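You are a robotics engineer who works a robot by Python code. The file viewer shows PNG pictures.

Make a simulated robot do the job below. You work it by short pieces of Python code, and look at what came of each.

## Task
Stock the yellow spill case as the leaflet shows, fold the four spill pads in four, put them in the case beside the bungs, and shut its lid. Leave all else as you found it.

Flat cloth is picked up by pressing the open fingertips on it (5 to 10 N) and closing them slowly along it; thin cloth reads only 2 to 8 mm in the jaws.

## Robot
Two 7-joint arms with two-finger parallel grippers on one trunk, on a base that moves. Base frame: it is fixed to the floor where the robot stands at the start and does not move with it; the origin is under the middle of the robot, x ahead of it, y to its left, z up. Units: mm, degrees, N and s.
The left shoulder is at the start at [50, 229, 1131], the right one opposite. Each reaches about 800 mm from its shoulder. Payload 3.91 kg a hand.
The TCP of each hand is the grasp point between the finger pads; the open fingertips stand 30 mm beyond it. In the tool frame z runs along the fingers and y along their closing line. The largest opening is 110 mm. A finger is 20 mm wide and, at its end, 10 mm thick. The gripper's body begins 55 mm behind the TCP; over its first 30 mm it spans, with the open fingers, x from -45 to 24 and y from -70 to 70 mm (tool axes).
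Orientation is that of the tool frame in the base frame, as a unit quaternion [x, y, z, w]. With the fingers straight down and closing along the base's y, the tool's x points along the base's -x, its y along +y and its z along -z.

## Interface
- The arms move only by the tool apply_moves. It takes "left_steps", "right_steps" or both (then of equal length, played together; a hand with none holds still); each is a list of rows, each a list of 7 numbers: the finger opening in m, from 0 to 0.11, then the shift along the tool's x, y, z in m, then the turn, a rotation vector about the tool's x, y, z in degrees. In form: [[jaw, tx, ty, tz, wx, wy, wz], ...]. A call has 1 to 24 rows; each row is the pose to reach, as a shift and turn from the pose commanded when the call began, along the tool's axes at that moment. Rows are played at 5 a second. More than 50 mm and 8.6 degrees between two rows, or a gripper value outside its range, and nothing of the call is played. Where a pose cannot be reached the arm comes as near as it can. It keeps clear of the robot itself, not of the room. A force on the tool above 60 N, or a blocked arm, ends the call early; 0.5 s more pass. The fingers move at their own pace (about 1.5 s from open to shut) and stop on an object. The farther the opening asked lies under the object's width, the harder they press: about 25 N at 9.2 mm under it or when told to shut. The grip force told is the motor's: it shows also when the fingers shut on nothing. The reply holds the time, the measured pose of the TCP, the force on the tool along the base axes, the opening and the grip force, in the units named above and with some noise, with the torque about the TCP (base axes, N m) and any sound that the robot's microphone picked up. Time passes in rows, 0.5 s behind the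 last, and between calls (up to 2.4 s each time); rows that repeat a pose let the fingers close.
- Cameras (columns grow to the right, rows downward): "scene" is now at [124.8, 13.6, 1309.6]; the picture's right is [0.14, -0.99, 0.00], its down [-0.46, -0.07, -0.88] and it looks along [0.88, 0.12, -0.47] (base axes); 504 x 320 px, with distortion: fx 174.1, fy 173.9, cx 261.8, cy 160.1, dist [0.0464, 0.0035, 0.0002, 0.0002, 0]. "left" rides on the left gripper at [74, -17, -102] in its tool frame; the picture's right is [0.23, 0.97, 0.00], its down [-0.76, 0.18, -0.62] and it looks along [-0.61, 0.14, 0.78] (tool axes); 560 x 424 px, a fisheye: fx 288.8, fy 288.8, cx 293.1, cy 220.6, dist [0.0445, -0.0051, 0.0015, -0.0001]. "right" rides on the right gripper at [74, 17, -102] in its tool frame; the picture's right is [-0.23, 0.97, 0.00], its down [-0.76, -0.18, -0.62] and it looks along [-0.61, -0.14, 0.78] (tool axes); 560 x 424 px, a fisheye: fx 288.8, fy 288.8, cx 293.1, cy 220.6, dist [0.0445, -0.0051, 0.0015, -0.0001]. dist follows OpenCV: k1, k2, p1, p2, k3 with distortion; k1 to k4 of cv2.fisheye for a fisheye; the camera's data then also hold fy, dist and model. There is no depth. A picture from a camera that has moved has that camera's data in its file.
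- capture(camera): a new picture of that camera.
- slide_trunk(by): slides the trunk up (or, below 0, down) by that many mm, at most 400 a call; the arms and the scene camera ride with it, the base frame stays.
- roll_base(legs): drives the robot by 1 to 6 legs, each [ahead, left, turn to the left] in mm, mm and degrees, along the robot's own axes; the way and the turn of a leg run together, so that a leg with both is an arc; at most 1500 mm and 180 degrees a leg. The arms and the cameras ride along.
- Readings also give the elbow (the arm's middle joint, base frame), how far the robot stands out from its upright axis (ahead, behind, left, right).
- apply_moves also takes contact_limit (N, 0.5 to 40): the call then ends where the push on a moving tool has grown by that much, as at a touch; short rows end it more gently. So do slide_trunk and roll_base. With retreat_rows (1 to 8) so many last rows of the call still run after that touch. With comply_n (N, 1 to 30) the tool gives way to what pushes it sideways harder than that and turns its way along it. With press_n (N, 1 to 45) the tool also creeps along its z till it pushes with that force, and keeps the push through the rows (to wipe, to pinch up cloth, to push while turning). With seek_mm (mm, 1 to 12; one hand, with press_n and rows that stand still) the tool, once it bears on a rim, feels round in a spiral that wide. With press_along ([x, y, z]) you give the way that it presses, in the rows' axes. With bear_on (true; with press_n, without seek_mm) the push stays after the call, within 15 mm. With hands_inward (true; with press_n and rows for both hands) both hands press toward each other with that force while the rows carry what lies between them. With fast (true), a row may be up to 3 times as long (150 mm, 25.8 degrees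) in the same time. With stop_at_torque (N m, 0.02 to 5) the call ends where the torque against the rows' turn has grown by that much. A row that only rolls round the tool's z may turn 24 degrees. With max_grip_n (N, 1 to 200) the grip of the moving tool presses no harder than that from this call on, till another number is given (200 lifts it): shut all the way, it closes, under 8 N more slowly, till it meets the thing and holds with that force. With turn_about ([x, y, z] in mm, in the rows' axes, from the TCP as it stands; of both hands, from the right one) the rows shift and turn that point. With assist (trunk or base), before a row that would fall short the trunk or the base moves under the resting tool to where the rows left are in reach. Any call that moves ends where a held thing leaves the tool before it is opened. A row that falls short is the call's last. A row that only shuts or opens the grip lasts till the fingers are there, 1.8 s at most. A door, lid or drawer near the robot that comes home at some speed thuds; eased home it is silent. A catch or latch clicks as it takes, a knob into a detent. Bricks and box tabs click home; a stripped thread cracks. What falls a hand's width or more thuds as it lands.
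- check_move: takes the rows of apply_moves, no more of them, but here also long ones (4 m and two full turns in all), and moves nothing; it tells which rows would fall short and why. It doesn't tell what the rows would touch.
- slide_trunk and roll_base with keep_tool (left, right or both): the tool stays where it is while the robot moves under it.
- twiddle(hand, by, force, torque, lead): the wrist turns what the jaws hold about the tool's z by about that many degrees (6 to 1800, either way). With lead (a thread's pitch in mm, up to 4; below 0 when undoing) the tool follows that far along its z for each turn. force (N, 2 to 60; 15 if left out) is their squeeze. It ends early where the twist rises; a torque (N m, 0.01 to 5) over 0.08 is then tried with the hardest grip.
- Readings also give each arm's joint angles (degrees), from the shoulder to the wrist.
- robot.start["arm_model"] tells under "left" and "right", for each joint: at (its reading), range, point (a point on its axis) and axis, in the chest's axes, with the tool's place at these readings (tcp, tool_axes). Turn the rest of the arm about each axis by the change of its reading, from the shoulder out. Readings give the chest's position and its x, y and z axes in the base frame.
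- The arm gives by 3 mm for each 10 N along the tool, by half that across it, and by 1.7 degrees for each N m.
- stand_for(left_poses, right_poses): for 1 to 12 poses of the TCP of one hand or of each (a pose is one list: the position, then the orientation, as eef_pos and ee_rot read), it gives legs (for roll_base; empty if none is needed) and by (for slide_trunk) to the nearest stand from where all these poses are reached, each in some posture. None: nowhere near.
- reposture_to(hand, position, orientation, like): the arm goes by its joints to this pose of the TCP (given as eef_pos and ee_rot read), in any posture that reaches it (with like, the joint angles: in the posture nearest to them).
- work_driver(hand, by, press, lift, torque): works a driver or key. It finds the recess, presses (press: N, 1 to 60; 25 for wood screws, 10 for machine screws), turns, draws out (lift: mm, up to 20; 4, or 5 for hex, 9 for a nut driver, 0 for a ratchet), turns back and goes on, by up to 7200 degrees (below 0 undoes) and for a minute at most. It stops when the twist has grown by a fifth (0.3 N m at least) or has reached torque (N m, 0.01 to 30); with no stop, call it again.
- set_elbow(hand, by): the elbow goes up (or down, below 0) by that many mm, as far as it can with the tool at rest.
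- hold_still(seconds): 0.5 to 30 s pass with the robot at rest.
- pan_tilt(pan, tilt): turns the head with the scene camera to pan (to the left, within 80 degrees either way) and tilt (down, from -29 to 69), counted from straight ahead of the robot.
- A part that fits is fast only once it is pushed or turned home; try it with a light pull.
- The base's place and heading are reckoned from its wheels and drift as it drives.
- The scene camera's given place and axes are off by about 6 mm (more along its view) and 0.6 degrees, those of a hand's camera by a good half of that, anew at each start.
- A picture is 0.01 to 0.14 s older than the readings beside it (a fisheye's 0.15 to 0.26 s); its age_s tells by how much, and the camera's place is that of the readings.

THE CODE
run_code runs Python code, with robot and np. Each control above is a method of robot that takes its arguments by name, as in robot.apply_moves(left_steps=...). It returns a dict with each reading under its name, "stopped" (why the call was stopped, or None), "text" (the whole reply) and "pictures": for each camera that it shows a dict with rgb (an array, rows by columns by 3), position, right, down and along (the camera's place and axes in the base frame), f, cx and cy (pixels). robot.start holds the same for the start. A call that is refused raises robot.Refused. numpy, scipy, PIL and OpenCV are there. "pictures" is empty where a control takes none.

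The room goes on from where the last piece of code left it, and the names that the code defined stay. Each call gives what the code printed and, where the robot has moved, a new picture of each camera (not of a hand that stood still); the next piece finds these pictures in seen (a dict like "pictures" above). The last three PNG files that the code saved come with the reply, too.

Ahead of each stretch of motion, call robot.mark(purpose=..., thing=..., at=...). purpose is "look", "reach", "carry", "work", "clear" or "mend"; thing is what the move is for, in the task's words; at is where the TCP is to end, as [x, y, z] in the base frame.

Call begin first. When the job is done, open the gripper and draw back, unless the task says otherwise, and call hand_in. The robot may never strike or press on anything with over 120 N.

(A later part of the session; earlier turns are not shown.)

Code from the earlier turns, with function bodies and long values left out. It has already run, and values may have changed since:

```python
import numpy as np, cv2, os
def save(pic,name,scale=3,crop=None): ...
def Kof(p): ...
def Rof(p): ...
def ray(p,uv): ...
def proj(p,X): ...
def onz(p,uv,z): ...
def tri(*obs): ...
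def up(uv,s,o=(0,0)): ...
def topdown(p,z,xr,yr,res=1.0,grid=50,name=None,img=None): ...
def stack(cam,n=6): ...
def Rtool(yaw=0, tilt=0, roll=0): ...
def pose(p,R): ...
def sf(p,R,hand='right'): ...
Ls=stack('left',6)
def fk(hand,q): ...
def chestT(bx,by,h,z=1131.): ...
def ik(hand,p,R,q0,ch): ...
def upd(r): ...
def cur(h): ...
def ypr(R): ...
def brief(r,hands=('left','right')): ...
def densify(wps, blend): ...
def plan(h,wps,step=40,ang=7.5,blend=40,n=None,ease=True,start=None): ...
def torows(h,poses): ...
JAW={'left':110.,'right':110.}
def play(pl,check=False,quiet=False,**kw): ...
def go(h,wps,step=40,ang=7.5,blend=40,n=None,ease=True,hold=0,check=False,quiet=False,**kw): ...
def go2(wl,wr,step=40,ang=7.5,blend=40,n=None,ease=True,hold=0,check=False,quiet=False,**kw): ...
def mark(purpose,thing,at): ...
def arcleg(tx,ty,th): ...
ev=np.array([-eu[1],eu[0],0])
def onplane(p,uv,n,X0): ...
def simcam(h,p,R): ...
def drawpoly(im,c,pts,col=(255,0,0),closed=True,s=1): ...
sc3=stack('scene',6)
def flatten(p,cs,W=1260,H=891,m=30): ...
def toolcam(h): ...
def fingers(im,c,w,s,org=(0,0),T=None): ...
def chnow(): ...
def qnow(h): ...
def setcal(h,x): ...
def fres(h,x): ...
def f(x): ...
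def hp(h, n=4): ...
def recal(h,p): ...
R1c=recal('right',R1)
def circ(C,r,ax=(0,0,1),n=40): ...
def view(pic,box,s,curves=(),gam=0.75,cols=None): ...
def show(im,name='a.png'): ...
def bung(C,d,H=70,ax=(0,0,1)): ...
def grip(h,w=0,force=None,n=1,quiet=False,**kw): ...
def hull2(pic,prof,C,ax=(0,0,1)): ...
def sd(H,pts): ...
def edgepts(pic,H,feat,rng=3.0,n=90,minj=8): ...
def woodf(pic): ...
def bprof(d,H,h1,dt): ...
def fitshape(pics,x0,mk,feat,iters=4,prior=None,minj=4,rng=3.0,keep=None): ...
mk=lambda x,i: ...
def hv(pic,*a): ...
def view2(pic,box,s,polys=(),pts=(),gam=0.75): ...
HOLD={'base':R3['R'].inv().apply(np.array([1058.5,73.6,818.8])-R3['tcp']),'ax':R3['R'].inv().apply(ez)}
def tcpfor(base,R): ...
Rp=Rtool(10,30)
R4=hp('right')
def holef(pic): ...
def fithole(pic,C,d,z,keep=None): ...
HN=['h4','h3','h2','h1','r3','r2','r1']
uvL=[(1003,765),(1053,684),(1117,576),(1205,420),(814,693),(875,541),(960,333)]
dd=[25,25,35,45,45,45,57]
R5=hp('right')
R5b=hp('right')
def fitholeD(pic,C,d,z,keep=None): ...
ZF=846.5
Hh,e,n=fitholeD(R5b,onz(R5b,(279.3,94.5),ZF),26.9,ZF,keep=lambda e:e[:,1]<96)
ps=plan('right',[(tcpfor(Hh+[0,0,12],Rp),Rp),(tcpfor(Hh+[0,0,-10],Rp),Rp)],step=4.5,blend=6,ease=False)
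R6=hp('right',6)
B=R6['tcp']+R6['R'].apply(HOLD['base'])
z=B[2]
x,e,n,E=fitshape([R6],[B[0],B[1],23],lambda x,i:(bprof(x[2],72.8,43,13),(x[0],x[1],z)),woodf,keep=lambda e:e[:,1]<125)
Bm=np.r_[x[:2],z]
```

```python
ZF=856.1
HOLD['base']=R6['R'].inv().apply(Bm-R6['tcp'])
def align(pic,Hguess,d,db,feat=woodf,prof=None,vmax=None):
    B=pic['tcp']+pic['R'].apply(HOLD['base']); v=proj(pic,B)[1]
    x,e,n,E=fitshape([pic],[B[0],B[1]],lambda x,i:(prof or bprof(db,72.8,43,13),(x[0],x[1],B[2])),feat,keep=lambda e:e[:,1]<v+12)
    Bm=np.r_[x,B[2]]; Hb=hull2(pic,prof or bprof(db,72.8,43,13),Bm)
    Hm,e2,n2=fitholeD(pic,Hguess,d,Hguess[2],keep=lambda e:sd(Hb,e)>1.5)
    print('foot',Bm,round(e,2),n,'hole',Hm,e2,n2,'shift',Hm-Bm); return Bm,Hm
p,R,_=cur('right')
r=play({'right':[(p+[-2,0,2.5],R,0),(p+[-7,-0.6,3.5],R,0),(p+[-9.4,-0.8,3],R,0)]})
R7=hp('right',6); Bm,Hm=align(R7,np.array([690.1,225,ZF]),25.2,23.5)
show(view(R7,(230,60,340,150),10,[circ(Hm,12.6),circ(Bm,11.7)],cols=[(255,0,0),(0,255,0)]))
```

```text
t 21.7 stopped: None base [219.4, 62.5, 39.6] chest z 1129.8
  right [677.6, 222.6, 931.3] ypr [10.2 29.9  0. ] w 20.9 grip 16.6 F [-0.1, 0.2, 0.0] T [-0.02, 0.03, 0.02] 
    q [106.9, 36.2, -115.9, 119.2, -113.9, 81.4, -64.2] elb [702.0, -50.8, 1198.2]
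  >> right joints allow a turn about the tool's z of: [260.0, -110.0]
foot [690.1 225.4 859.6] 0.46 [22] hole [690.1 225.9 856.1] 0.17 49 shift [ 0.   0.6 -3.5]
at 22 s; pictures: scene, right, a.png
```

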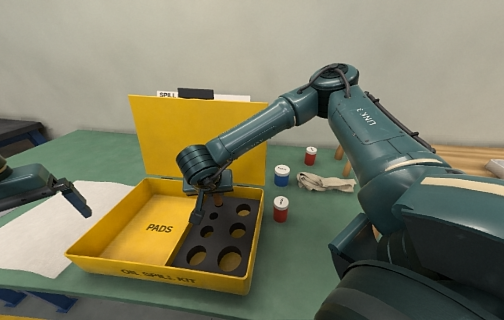

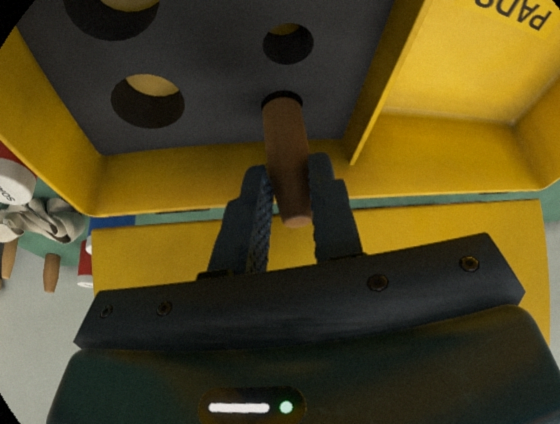

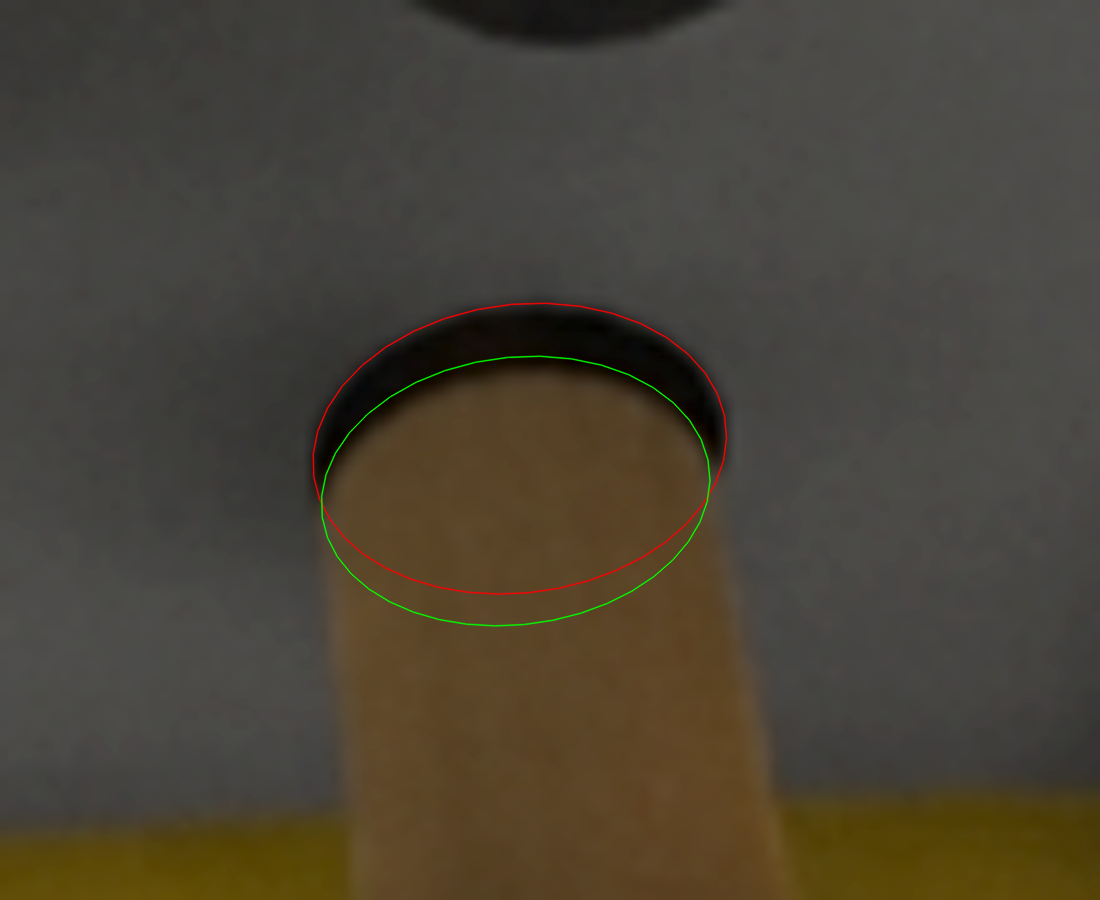

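```python
def insert(h,shift,depth,lim=4,first=4.0):
    p,R,_=cur(h); s=np.array(shift,float); a=p+[s[0],s[1],0]; zs=[]; z=0; tot=-s[2]+depth
    ps=[]
    n=int(np.ceil(tot/5.0))
    for i in range(n):
        f=min(1,(i+1)*5.0/max(-s[2]-2,5)); ps.append((p+np.array([s[0]*f,s[1]*f,-tot*(i+1)/n]),R,JAW[h]))
    r=play({h:ps},contact_limit=lim); p2,R2_,_=cur(h); print('foot now',p2+R2_.apply(HOLD['base'])); return r
r=insert('right',(-0.3,0.5,-3.5),36)
R8=hp('right'); show(view(R8,(200,30,380,240),5))
```

```text
t 24.0 stopped: stopped in row 8 (right hand): the force on the tool changed by as much as was asked; the commanded pose now lies on the row's line, as far along as the tool got base [219.4, 62.5, 39.6] chest z 1129.7
  right [677.0, 223.0, 895.6] ypr [10.3 29.9 -0. ] w 20.9 grip 16.8 F [-0.5, 0.1, 0.5] T [-0.04, 0.0, 0.02] 
    q [102.5, 35.1, -118.1, 118.0, -119.0, 79.4, -61.6] elb [704.9, -42.9, 1178.0]
  >> right joints allow a turn about the tool's z of: [270.0, -120.0]
  >> stopped in row 8 (right hand): the force on the tool changed by as much as was asked; the commanded pose now lies on the row's line, as far along as the tool got
foot now [689.5 225.1 823.6]
at 24 s; pictures: scene, right, a.png
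```

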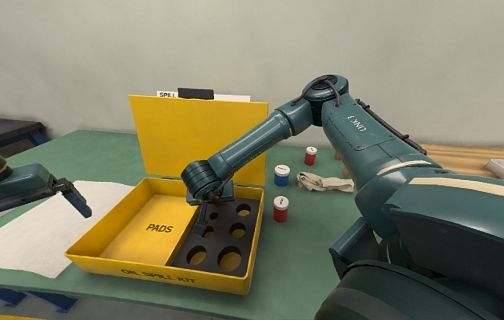

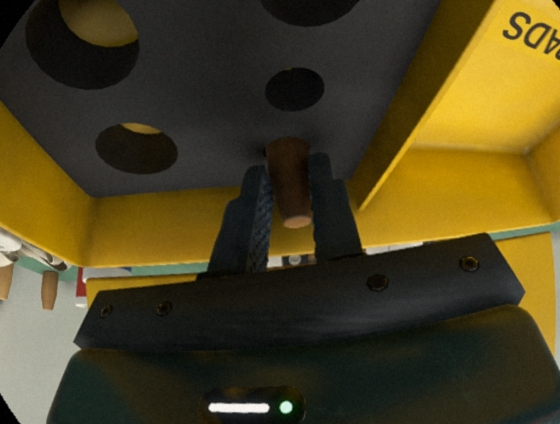

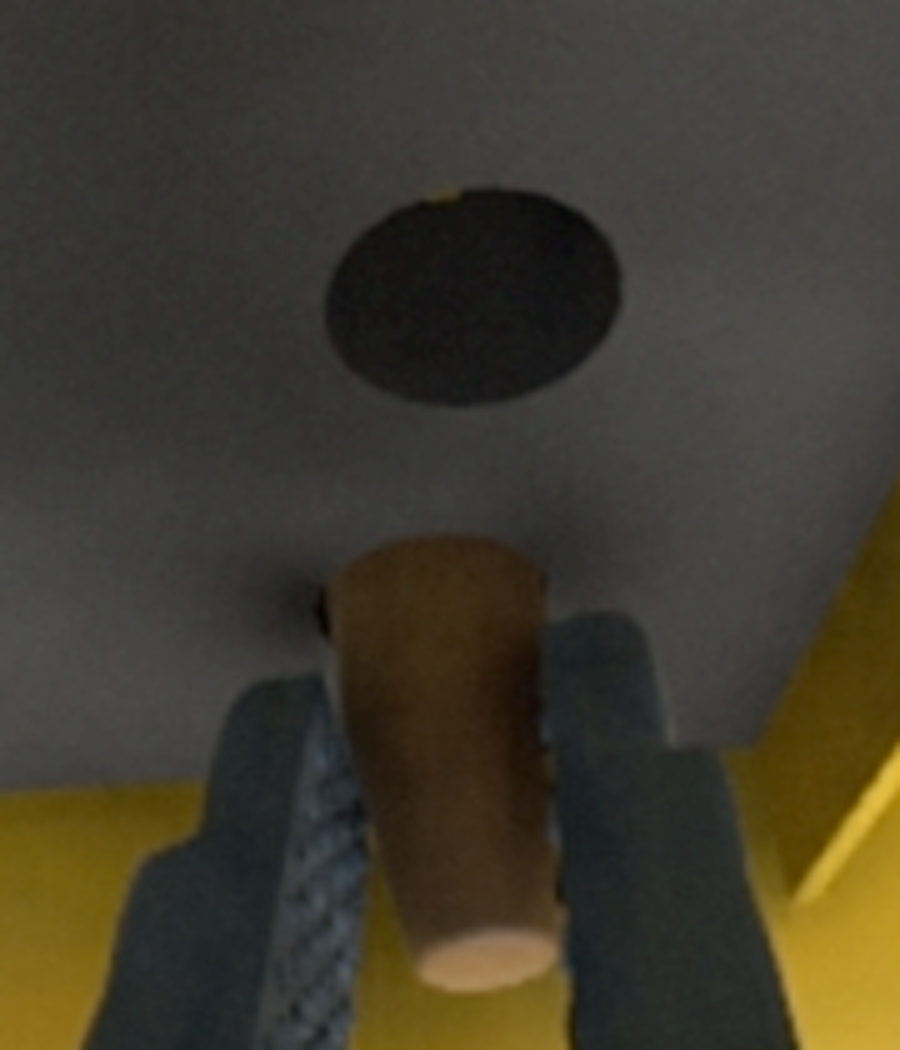

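```python
LID={'A':np.array([728,87,905.]),'B':np.array([82,-9,237.])}
def lid_d(pts):
    A=LID['A'];Bv=LID['B']; t=np.clip((pts-A)@Bv/(Bv@Bv),0,1.05); s_=np.clip((pts-A)@ev,0,400)
    return np.linalg.norm(pts-(A+t[:,None]*Bv+s_[:,None]*ev),axis=1)
def clear(h,ps,held=False):
    q=qnow(h); out=[]
    for p,R,j in ps:
        hw=max(58,j/2+18)
        pts=p+R.apply([(x,y,z) for x in(-45,24) for y in (-hw,0,hw) for z in (-55,-85,-110)]+[(x,y,30) for x in (-10,10) for y in (-j/2-10,j/2+10)]+[(90,17 if h=='right' else -17,-102)]+([HOLD['base']] if held else []))
        q,ep,er,J=ik(h,p,R,q,chnow())
        arm=np.array([J[3]+(J[5]-J[3])*t for t in np.linspace(0,1,8)]+[p-R.apply([0,0,135])])
        out.append((int(lid_d(pts).min()),int(lid_d(arm).min()-50),ep))
    print('hand/arm gap to lid',min(o[0] for o in out),min(o[1] for o in out),'ik err',max(o[2] for o in out),'q end',q)
s2=onz(R1c,up((158,133),4),891.5); print(s2)
Rv=Rtool(-2,0)
p,R,_=cur('right')
wps=[(p+[-12,-2,55],R,36),((655,120,1000),Rtool(8,15),40),((690,-50,1020),Rtool(3,3),44),((s2[0]-8,s2[1]+6,985),Rv,46),((s2[0]-2,s2[1],950),Rv,46)]
JAW['right']=36
ps=plan('right',wps,blend=[25,60,70,25]); clear('right',ps); play({'right':ps},check=True)
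```

```text
[ 886.8 -248.   891.5]
hand/arm gap to lid 40 100 ik err 0.0 q end [ 117.6   95.2 -112.3   73.8  -93.8   94.3 -159.4]
17 rows; every row is in reach
at 24 s; pictures: scene
```

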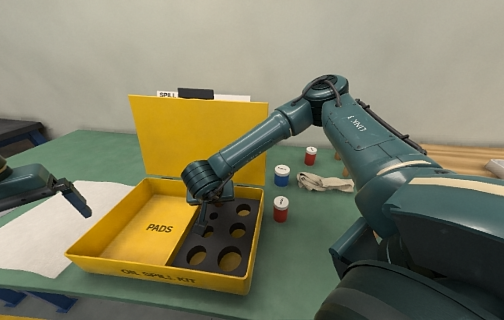

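```python
def release_go(h,w,wps,blend,purpose,thing,at,what,step=40,**kw):
    p,R,_=cur(h); JAW[h]=w
    ps=plan(h,wps,blend=blend,step=step)
    mark("clear",what,wps[0][0]); 
    r=play({h:[(p,R,w)]},quiet=True)
    mark(purpose,thing,at)
    return play({h:ps},**kw)
r=release_go('right',36,wps,[25,60,70,25],"reach","second small bung",(s2[0],s2[1],892),"small bung")
R9=hp('right'); 
def locate(pic,C,d,z,H=72.8,keep=None,dt=None):
    x,e,n,E=fitshape([pic],[C[0],C[1],d,H,dt or d*0.58],lambda x,i:(bprof(x[2],x[3],43,x[4]),(x[0],x[1],z)),woodf,iters=5,rng=6,keep=keep); print(x,round(e,2),n); return x,E
b=onz(R9,proj(R9,s2),891.5)
x,E=locate(R9,b,23.1,818.6); uv=proj(R9,np.r_[x[:2],855])
show(view2(R9,(uv[0]-90,uv[1]-70,uv[0]+90,uv[1]+90),6,[hv(R9,bprof(x[2],x[3],43,x[4]),(x[0],x[1],818.6))],E[0]))
```

```text
t 28.5 stopped: None base [219.4, 62.5, 39.6] chest z 1129.0
  right [884.3, -248.9, 951.2] ypr [-2.1  0.  -0.2] w 45.1 grip 0.1 F [-0.2, 0.4, -0.1] T [-0.05, -0.03, 0.01] 
    q [115.5, 95.3, -110.0, 74.1, -93.9, 94.6, -159.2] elb [594.0, -324.7, 1119.0]
  >> right joints allow a turn about the tool's z of: [330.0, -10.0]
[ 884.8 -249.3   24.    71.4   14.7] 0.23 [90]
at 28 s; pictures: scene, right, a.png
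```

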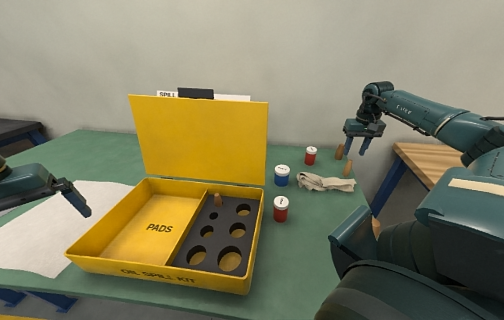

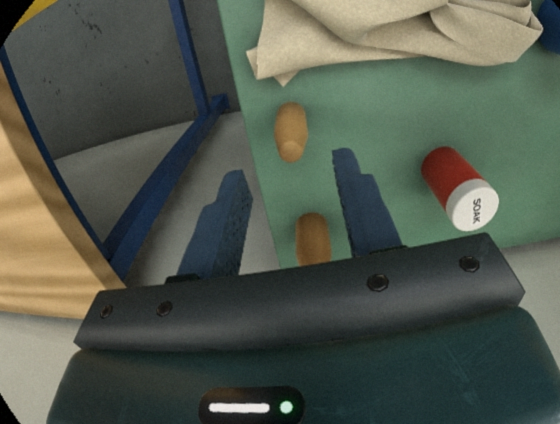

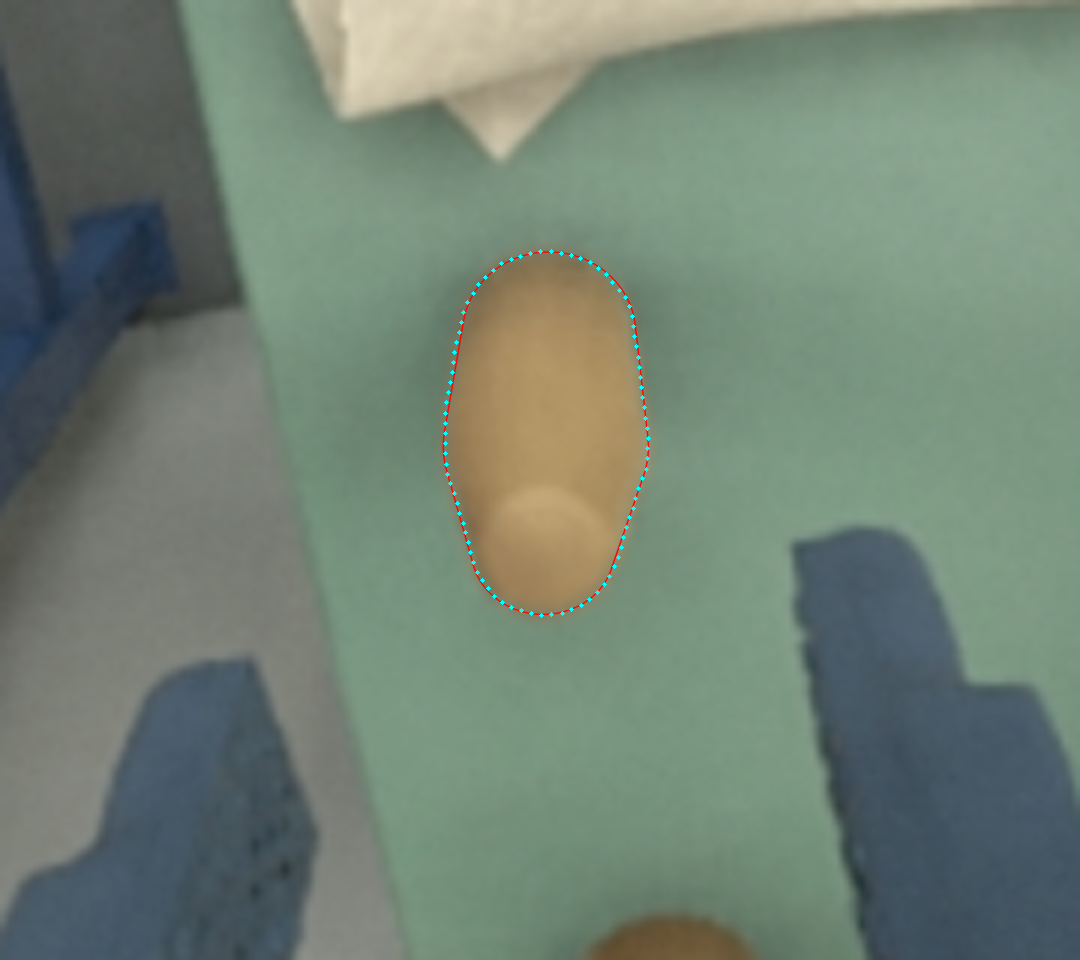

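```python
R9s=R9
pg=np.array([884.3,-249.2,888.5])
ps=plan('right',[(pg+[0,0,30],Rv,44),(pg,Rv,40)],step=25,blend=10)
r=play({'right':ps+[(pg,Rv,0)]},max_grip_n=18)
R10=hp('right',6)
for z in (816,819,822,825):
    x,e,n,E=fitshape([R10],[884.3,-249.2,23],lambda x,i:(bprof(x[2],72.5,43,14),(x[0],x[1],z)),woodf,keep=lambda e:e[:,1]<proj(R10,(884,-249,835))[1]); print(z,x,round(e,2),n)
show(view2(R10,(220,100,380,280),6,[hv(R10,bprof(x[2],72.5,43,14),(x[0],x[1],z))],E[0]))
save(R9,'b.png',4,(230,0,560,110))
```

```text
t 30.5 stopped: None base [219.4, 62.5, 39.6] chest z 1129.0
  right [884.1, -248.5, 888.3] ypr [-2.1 -0.   0. ] w 22.9 grip 16.4 F [0.2, 0.3, 0.1] T [-0.03, 0.02, 0.01] 
    q [108.4, 94.6, -116.1, 73.2, -89.1, 82.2, -159.4] elb [596.0, -324.0, 1118.9]
  >> right joints allow a turn about the tool's z of: [330.0, -10.0]
816 [ 885.3 -249.1   24.4] 0.21 [30]
819 [ 884.  -248.8   23.9] 0.19 [29]
822 [ 882.7 -248.4   23.5] 0.2 [29]
825 [ 881.5 -248.    23.1] 0.21 [29]
at 31 s; pictures: scene, right, a.png, b.png
```

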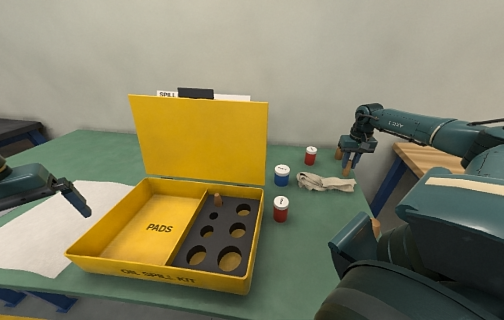

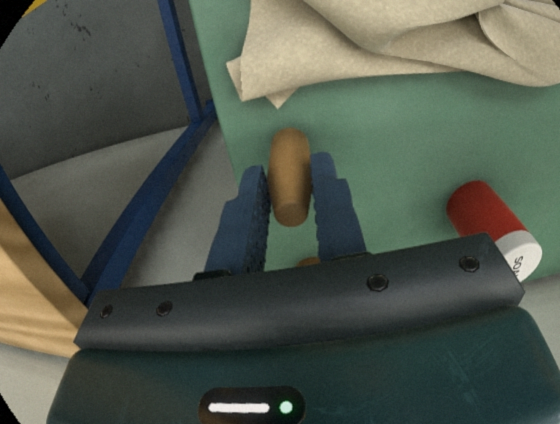

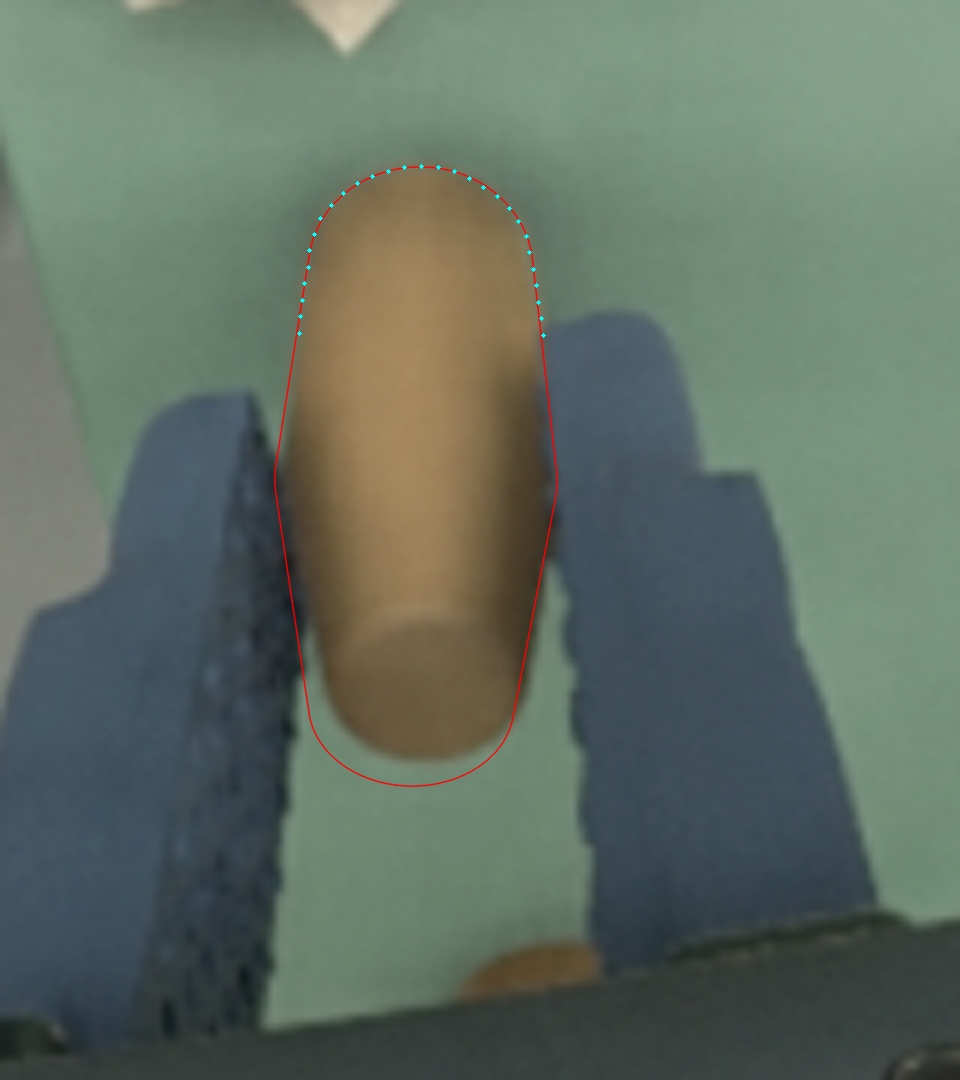

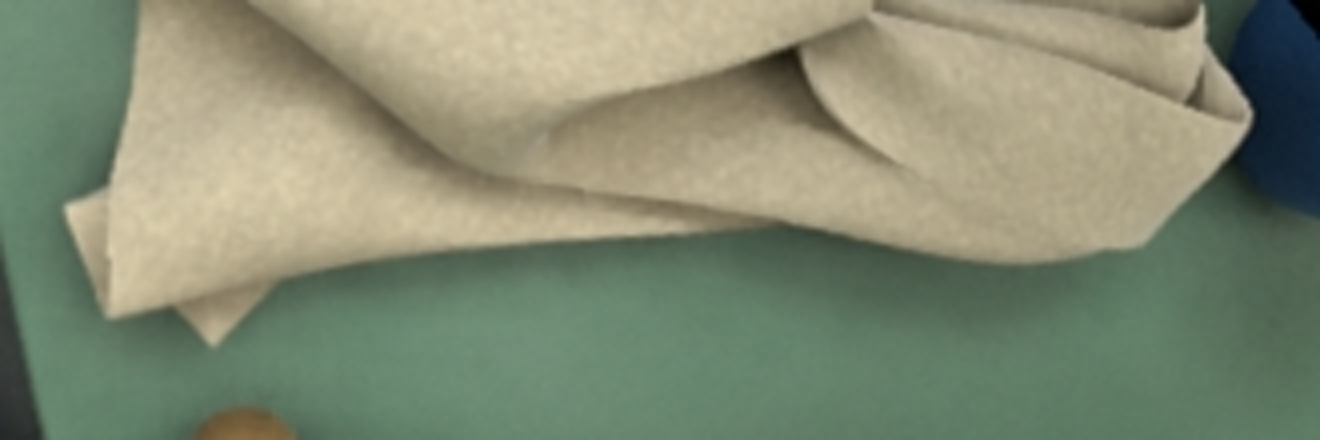

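```python
HOLD['base']=R10['R'].inv().apply(np.array([884.0,-248.8,819])-R10['tcp']); print(HOLD['base'])
ZF=853.6
Hh=np.array([648.7,230.5,ZF]); Rp=Rtool(4,0)
p,R,_=cur('right')
wps=[(p+[-3,2,85],R),((690,-50,1010),Rtool(2,0)),((635,130,1010),Rp),(tcpfor(Hh+[-2,-2,75],Rp),Rp),(tcpfor(Hh+[0,0,9],Rp),Rp)]
ps=plan('right',wps,blend=[35,70,50,30]); clear('right',ps,True)
r=play({'right':ps},check=True)
if 'every row' in r['text']:
    mark("carry","second small bung to its hole",tcpfor(Hh+[0,0,-32],Rp))
    r=play({'right':ps})
    R11=hp('right',6); Bm,Hm=align(R11,Hh,25.8,23.9)
    show(view(R11,(220,80,370,200),8,[circ(Hm,12.9),circ(Bm,12)],cols=[(255,0,0),(0,255,0)]))
```

```text
[ 0.6 -0.6 69.1]
hand/arm gap to lid 63 74 ik err 0.0 q end [ 101.5   38.4 -105.8  105.9  -83.5   79.4  -78.8]
19 rows; every row is in reach
t 34.8 stopped: None base [219.4, 62.5, 39.6] chest z 1129.9
  right [648.8, 231.3, 932.4] ypr [ 3.9 -0.1  0.2] w 22.9 grip 16.3 F [0.1, -0.1, -0.3] T [0.01, 0.02, 0.01] 
    q [106.1, 37.3, -111.7, 105.9, -80.5, 75.2, -79.3] elb [703.9, -55.9, 1195.2]
  >> right joints allow a turn about the tool's z of: [260.0, -90.0]
foot [645.4 231.7 863.1] 0.53 [34] hole [649.3 231.9 853.6] 0.0 1 shift [ 3.9  0.2 -9.5]
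at 35 s; pictures: scene, right, a.png
```

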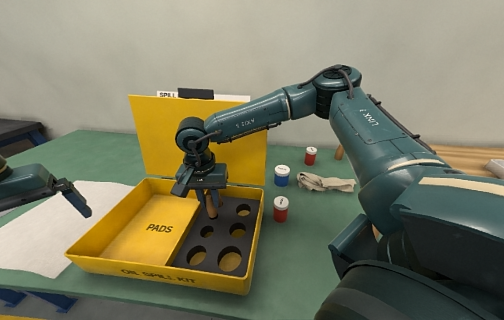

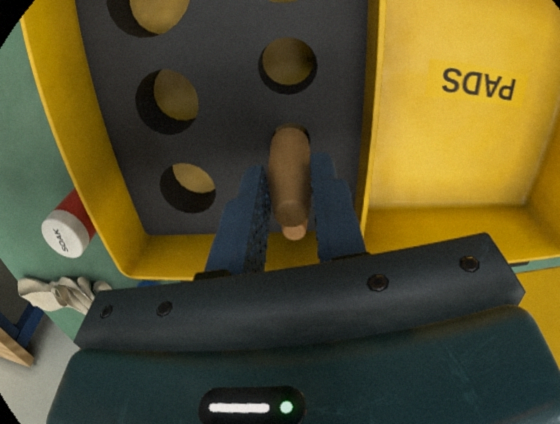

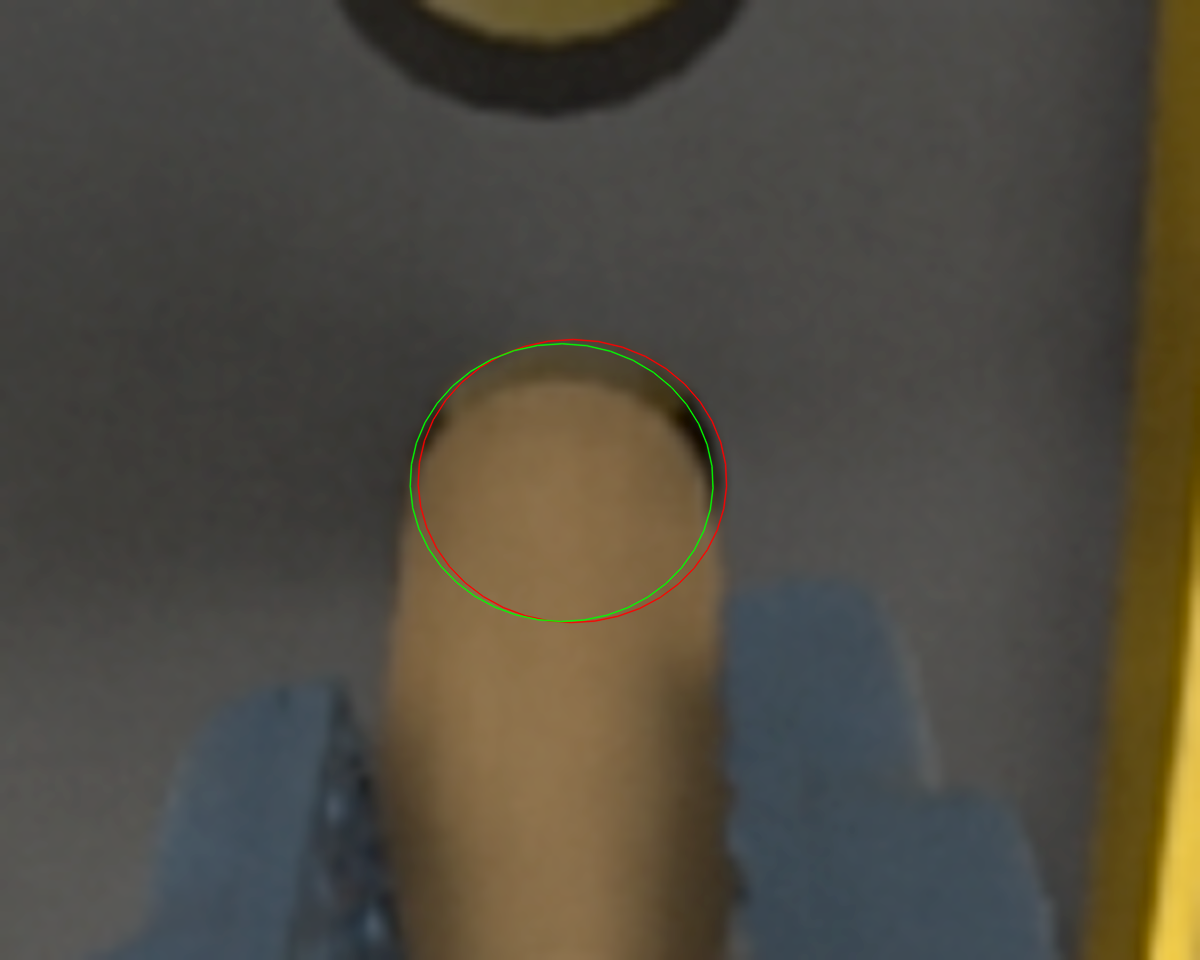

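```python
PAT=np.array([fithole(Ls,onz(Ls,up(uv,3),853.6),d*1.025,853.6)[0] for uv,d in zip(uvL,dd)]); print(PAT)
def register(pic,names,off,z=None,keep=None):
    z=z or ZF; idx=[HN.index(n) for n in names]
    M=np.array([fithole(pic,PAT[i,:2]+off,PAT[i,2],z,keep=keep)[0] for i in idx])
    a=PAT[idx,0]+1j*PAT[idx,1]; b=M[:,0]+1j*M[:,1]
    k=np.vdot(a-a.mean(),b-b.mean())/np.vdot(a-a.mean(),a-a.mean()); al=(PAT[:,0]+1j*PAT[:,1]-a.mean())*k+b.mean()
    print('scale',round(abs(k),4),'rot',round(np.degrees(np.angle(k)),2),'res',np.abs(al[idx]-b),'d',M[:,2],PAT[idx,2])
    return {n:np.array([v.real,v.imag,z]) for n,v in zip(HN,al)}
off=np.array([648.7,230.5])-PAT[1,:2]; print(off)
HP=register(R11,['h2','r2','r3'],off); print(HP)
print(register(R6,['h3','r3'],off)); print(register(R8,['h3','r3','r2'],off))
B=R11['tcp']+R11['R'].apply(HOLD['base']); print(B,HP['h3']-B)
show(view(R11,(220,80,370,200),8,[circ(HP['h3'],12.9),circ(B,12)],cols=[(255,0,0),(0,255,0)]))
```

```text
[[685.9 230.1  25.2]
 [640.8 235.5  25.4]
 [590.1 241.2  36.3]
 [527.7 248.6  46.7]
 [665.6 148.4  46.5]
 [596.6 156.5  46.6]
 [521.6 165.   59.5]]
[ 7.9 -5. ]
scale 0.9725 rot -0.04 res [0.1 0.2 0.1] d [35.5 45.6 46.2] [36.3 46.6 46.5]
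{'h4': array([693.4, 226.7, 853.6]), 'h3': array([649.6, 232. , 853.6]), 'h2': array([600.3, 237.5, 853.6]), 'h1': array([539.6, 244.8, 853.6]), 'r3': array([673.7, 147.2, 853.6]), 'r2': array([606.6, 155.1, 853.6]), 'r1': array([533.7, 163.5, 853.6])}
scale 0.9746 rot 0.55 res [0. 0.] d [25.8 46.2] [25.4 46.5]
{'h4': array([691.9, 225.5, 853.6]), 'h3': array([648. , 230.3, 853.6]), 'h2': array([598.5, 235.3, 853.6]), 'h1': array([537.7, 242. , 853.6]), 'r3': array([673. , 145.6, 853.6]), 'r2': array([605.7, 152.8, 853.6]), 'r1': array([532.5, 160.4, 853.6])}
scale 0.975 rot 0.22 res [0.4 0.6 0.6] d [25.7 45.9 45.9] [25.4 46.5 46.6]
{'h4': array([692.2, 225.8, 853.6]), 'h3': array([648.2, 230.9, 853.6]), 'h2': array([598.8, 236.2, 853.6]), 'h1': array([538. , 243.2, 853.6]), 'r3': array([672.8, 146. , 853.6]), 'r2': array([605.5, 153.6, 853.6]), 'r1': array([532.3, 161.6, 853.6])}
[648.5 231.1 863.1] [ 1.1  0.9 -9.5]
at 35 s; pictures: a.png
```

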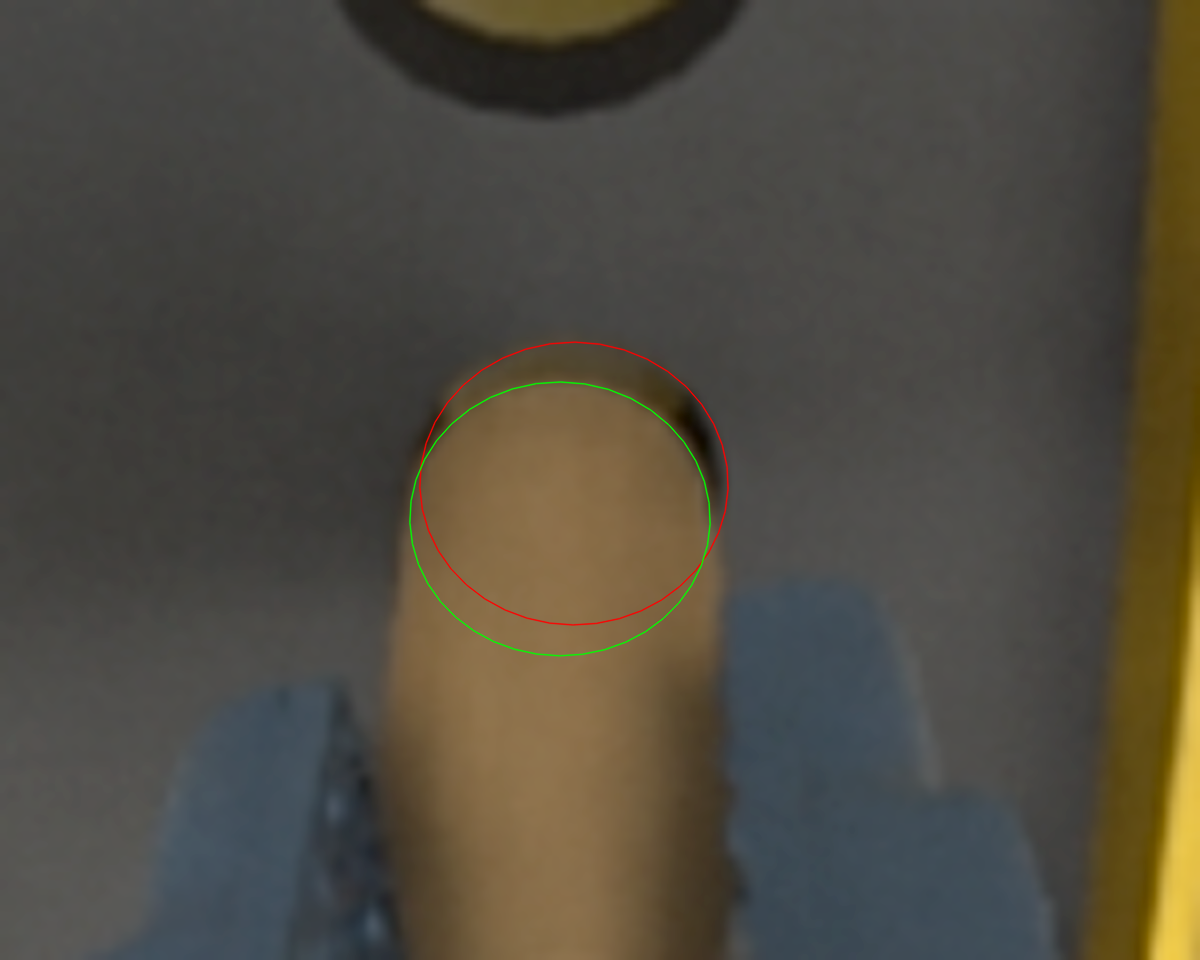

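```python
r=insert('right',(1.0,0.45,-9.5),37)
R12=hp('right'); show(view(R12,(200,30,380,260),5))
```

```text
t 37.5 stopped: stopped in row 10 (right hand): the force on the tool changed by as much as was asked; the commanded pose now lies on the row's line, as far along as the tool got base [219.4, 62.5, 39.6] chest z 1129.8
  right [650.2, 231.5, 892.0] ypr [ 3.9 -0.1  0.2] w 22.9 grip 16.0 F [0.2, 0.1, 0.9] T [-0.02, 0.01, 0.01] 
    q [101.5, 36.5, -113.5, 104.9, -84.9, 71.6, -78.7] elb [706.9, -49.9, 1173.9]
  >> right joints allow a turn about the tool's z of: [250.0, -90.0]
  >> stopped in row 10 (right hand): the force on the tool changed by as much as was asked; the commanded pose now lies on the row's line, as far along as the tool got
foot now [649.5 231.2 822.9]
at 37 s; pictures: scene, right, a.png
```

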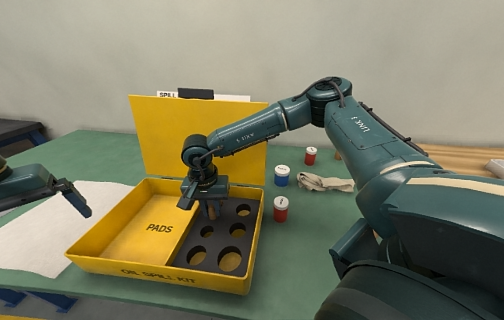

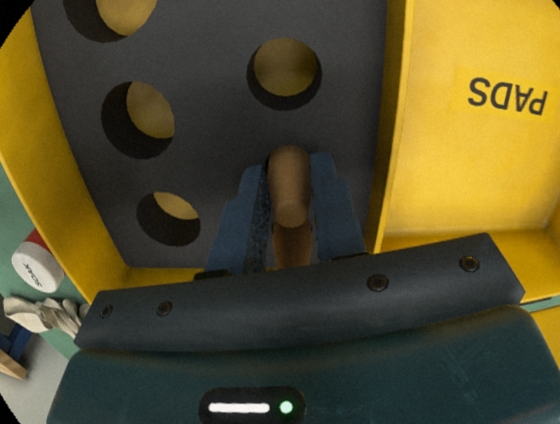

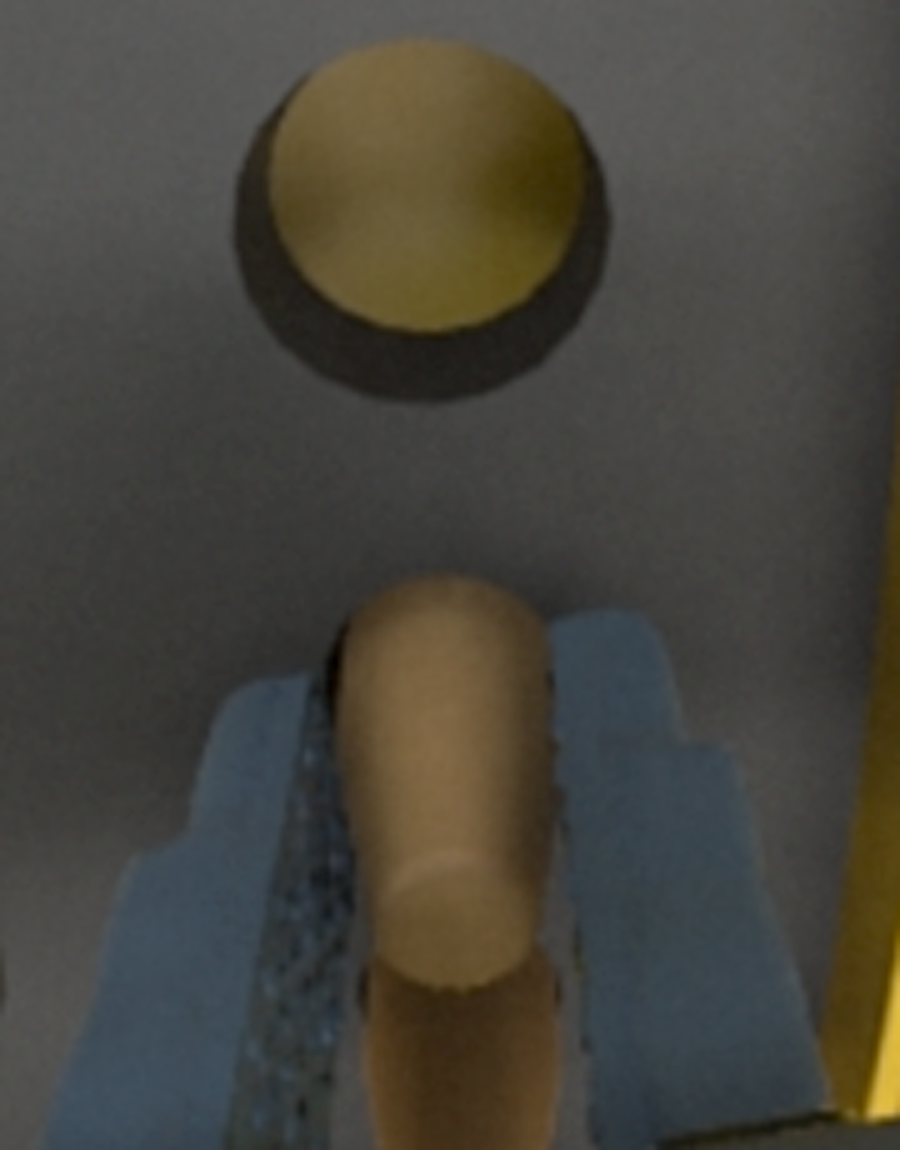

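```python
m0=onz(R9,(313,228),819); print(m0, onz(R1c,up((318,422),4),891))
Rg=Rtool(-14,15); pg=np.array([m0[0],m0[1],867])-Rg.apply([0,0,22]); pre=pg-Rg.apply([0,0,62])
p,R,_=cur('right')
wps=[(p+[-3,-2,60],R,36),((645,120,995),Rtool(2,0),42),((700,-50,1010),Rtool(-4,3),48),(pre-Rg.apply([0,0,30])+[-25,5,0],Rg,56),(pre,Rg,56)]
JAW['right']=36
ps=plan('right',wps,blend=[25,60,70,25]); clear('right',ps); r=play({'right':ps},check=True)
print(ik('right',pg,Rg,qnow('right'),chnow())[:3])
if 'every row' in r['text']:
    r=release_go('right',36,wps,[25,60,70,25],"reach","medium bung",pg,"second small bung")
    R13=hp('right')
    x,E=locate(R13,m0,34,819); uv=proj(R13,np.r_[x[:2],855])
    show(view2(R13,(uv[0]-90,uv[1]-70,uv[0]+90,uv[1]+90),6,[hv(R13,bprof(x[2],x[3],43,x[4]),(x[0],x[1],819))],E[0]))
```

```text
[1008.7 -258.6  819. ] [1006.7 -258.7  891. ]
hand/arm gap to lid 56 75 ik err 0.0 q end [ 110.7   81.9 -115.8   53.8  -91.    73.8 -154.2]
19 rows; every row is in reach
(array([  95.3,   76.3, -114.3,   43.7,  -80.5,   63.7, -159. ]), np.float64(0.0), np.float64(0.0))
t 42.3 stopped: None base [219.4, 62.5, 39.6] chest z 1129.5
  right [989.1, -253.1, 949.5] ypr [-14.   15.1  -0. ] w 55.0 grip 0.1 F [0.0, 0.4, 0.0] T [-0.05, 0.0, 0.02] 
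    q [114.4, 81.2, -120.7, 53.2, -89.6, 73.2, -154.4] elb [643.0, -276.0, 1146.8]
  >> right joints allow a turn about the tool's z of: [320.0, -10.0]
[1004.9 -261.1   33.6   72.2   20.1] 0.28 [90]
at 42 s; pictures: scene, right, a.png
```

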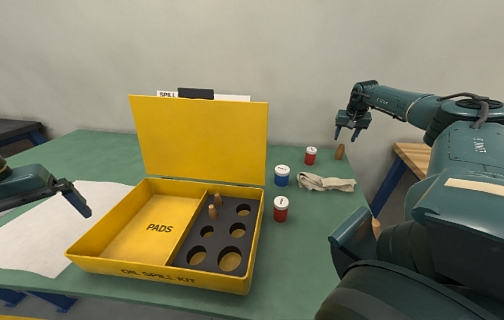

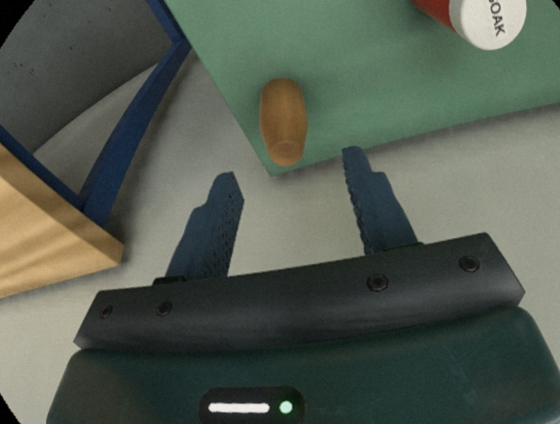

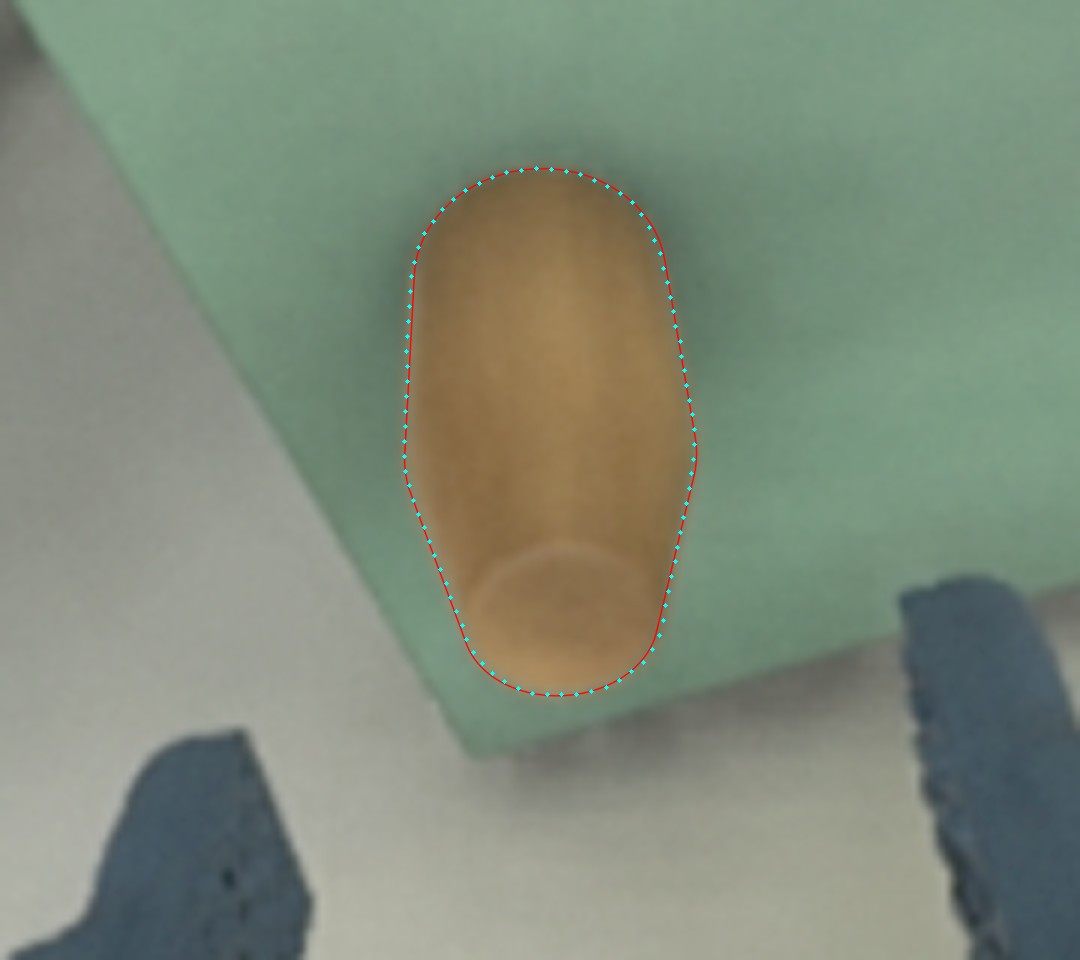

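```python
pg=np.array([1004.9,-261.1,866.5])-Rg.apply([0,0,22])
ps=plan('right',[(pg-Rg.apply([0,0,30]),Rg,54),(pg,Rg,50)],step=25,blend=10)
r=play({'right':ps+[(pg,Rg,0)]},max_grip_n=18)
R14=hp('right',6)
for z in (816,822,819):
    x,e,n,E=fitshape([R14],[1004.9,-261.1,33.6],lambda x,i:(bprof(x[2],72.5,43,20),(x[0],x[1],z)),woodf,keep=lambda e:e[:,1]<proj(R14,(1005,-261,835))[1]); print(z,x,round(e,2),n)
HOLD['base']=R14['R'].inv().apply(np.r_[x[:2],819]-R14['tcp']); print(HOLD['base'])
show(view2(R14,(220,80,380,260),6,[hv(R14,bprof(x[2],72.5,43,20),(x[0],x[1],z))],E[0]))
```

```text
t 44.7 stopped: None base [219.4, 62.5, 39.6] chest z 1129.7
  right [998.7, -259.1, 887.6] ypr [-14.   15.2   0. ] w 32.8 grip 15.1 F [-0.2, 0.3, 0.3] T [-0.04, -0.01, 0.01] 
    q [100.9, 77.3, -121.9, 46.2, -79.0, 62.3, -158.1] elb [656.9, -257.9, 1135.0]
  >> right joints allow a turn about the tool's z of: [330.0, -10.0]
816 [1006.1 -262.1   34.8] 0.18 [32]
822 [1002.2 -260.4   33.4] 0.14 [31]
819 [1004.1 -261.2   34.1] 0.17 [31]
[12.9 -0.5 68. ]
at 45 s; pictures: scene, right, a.png
```

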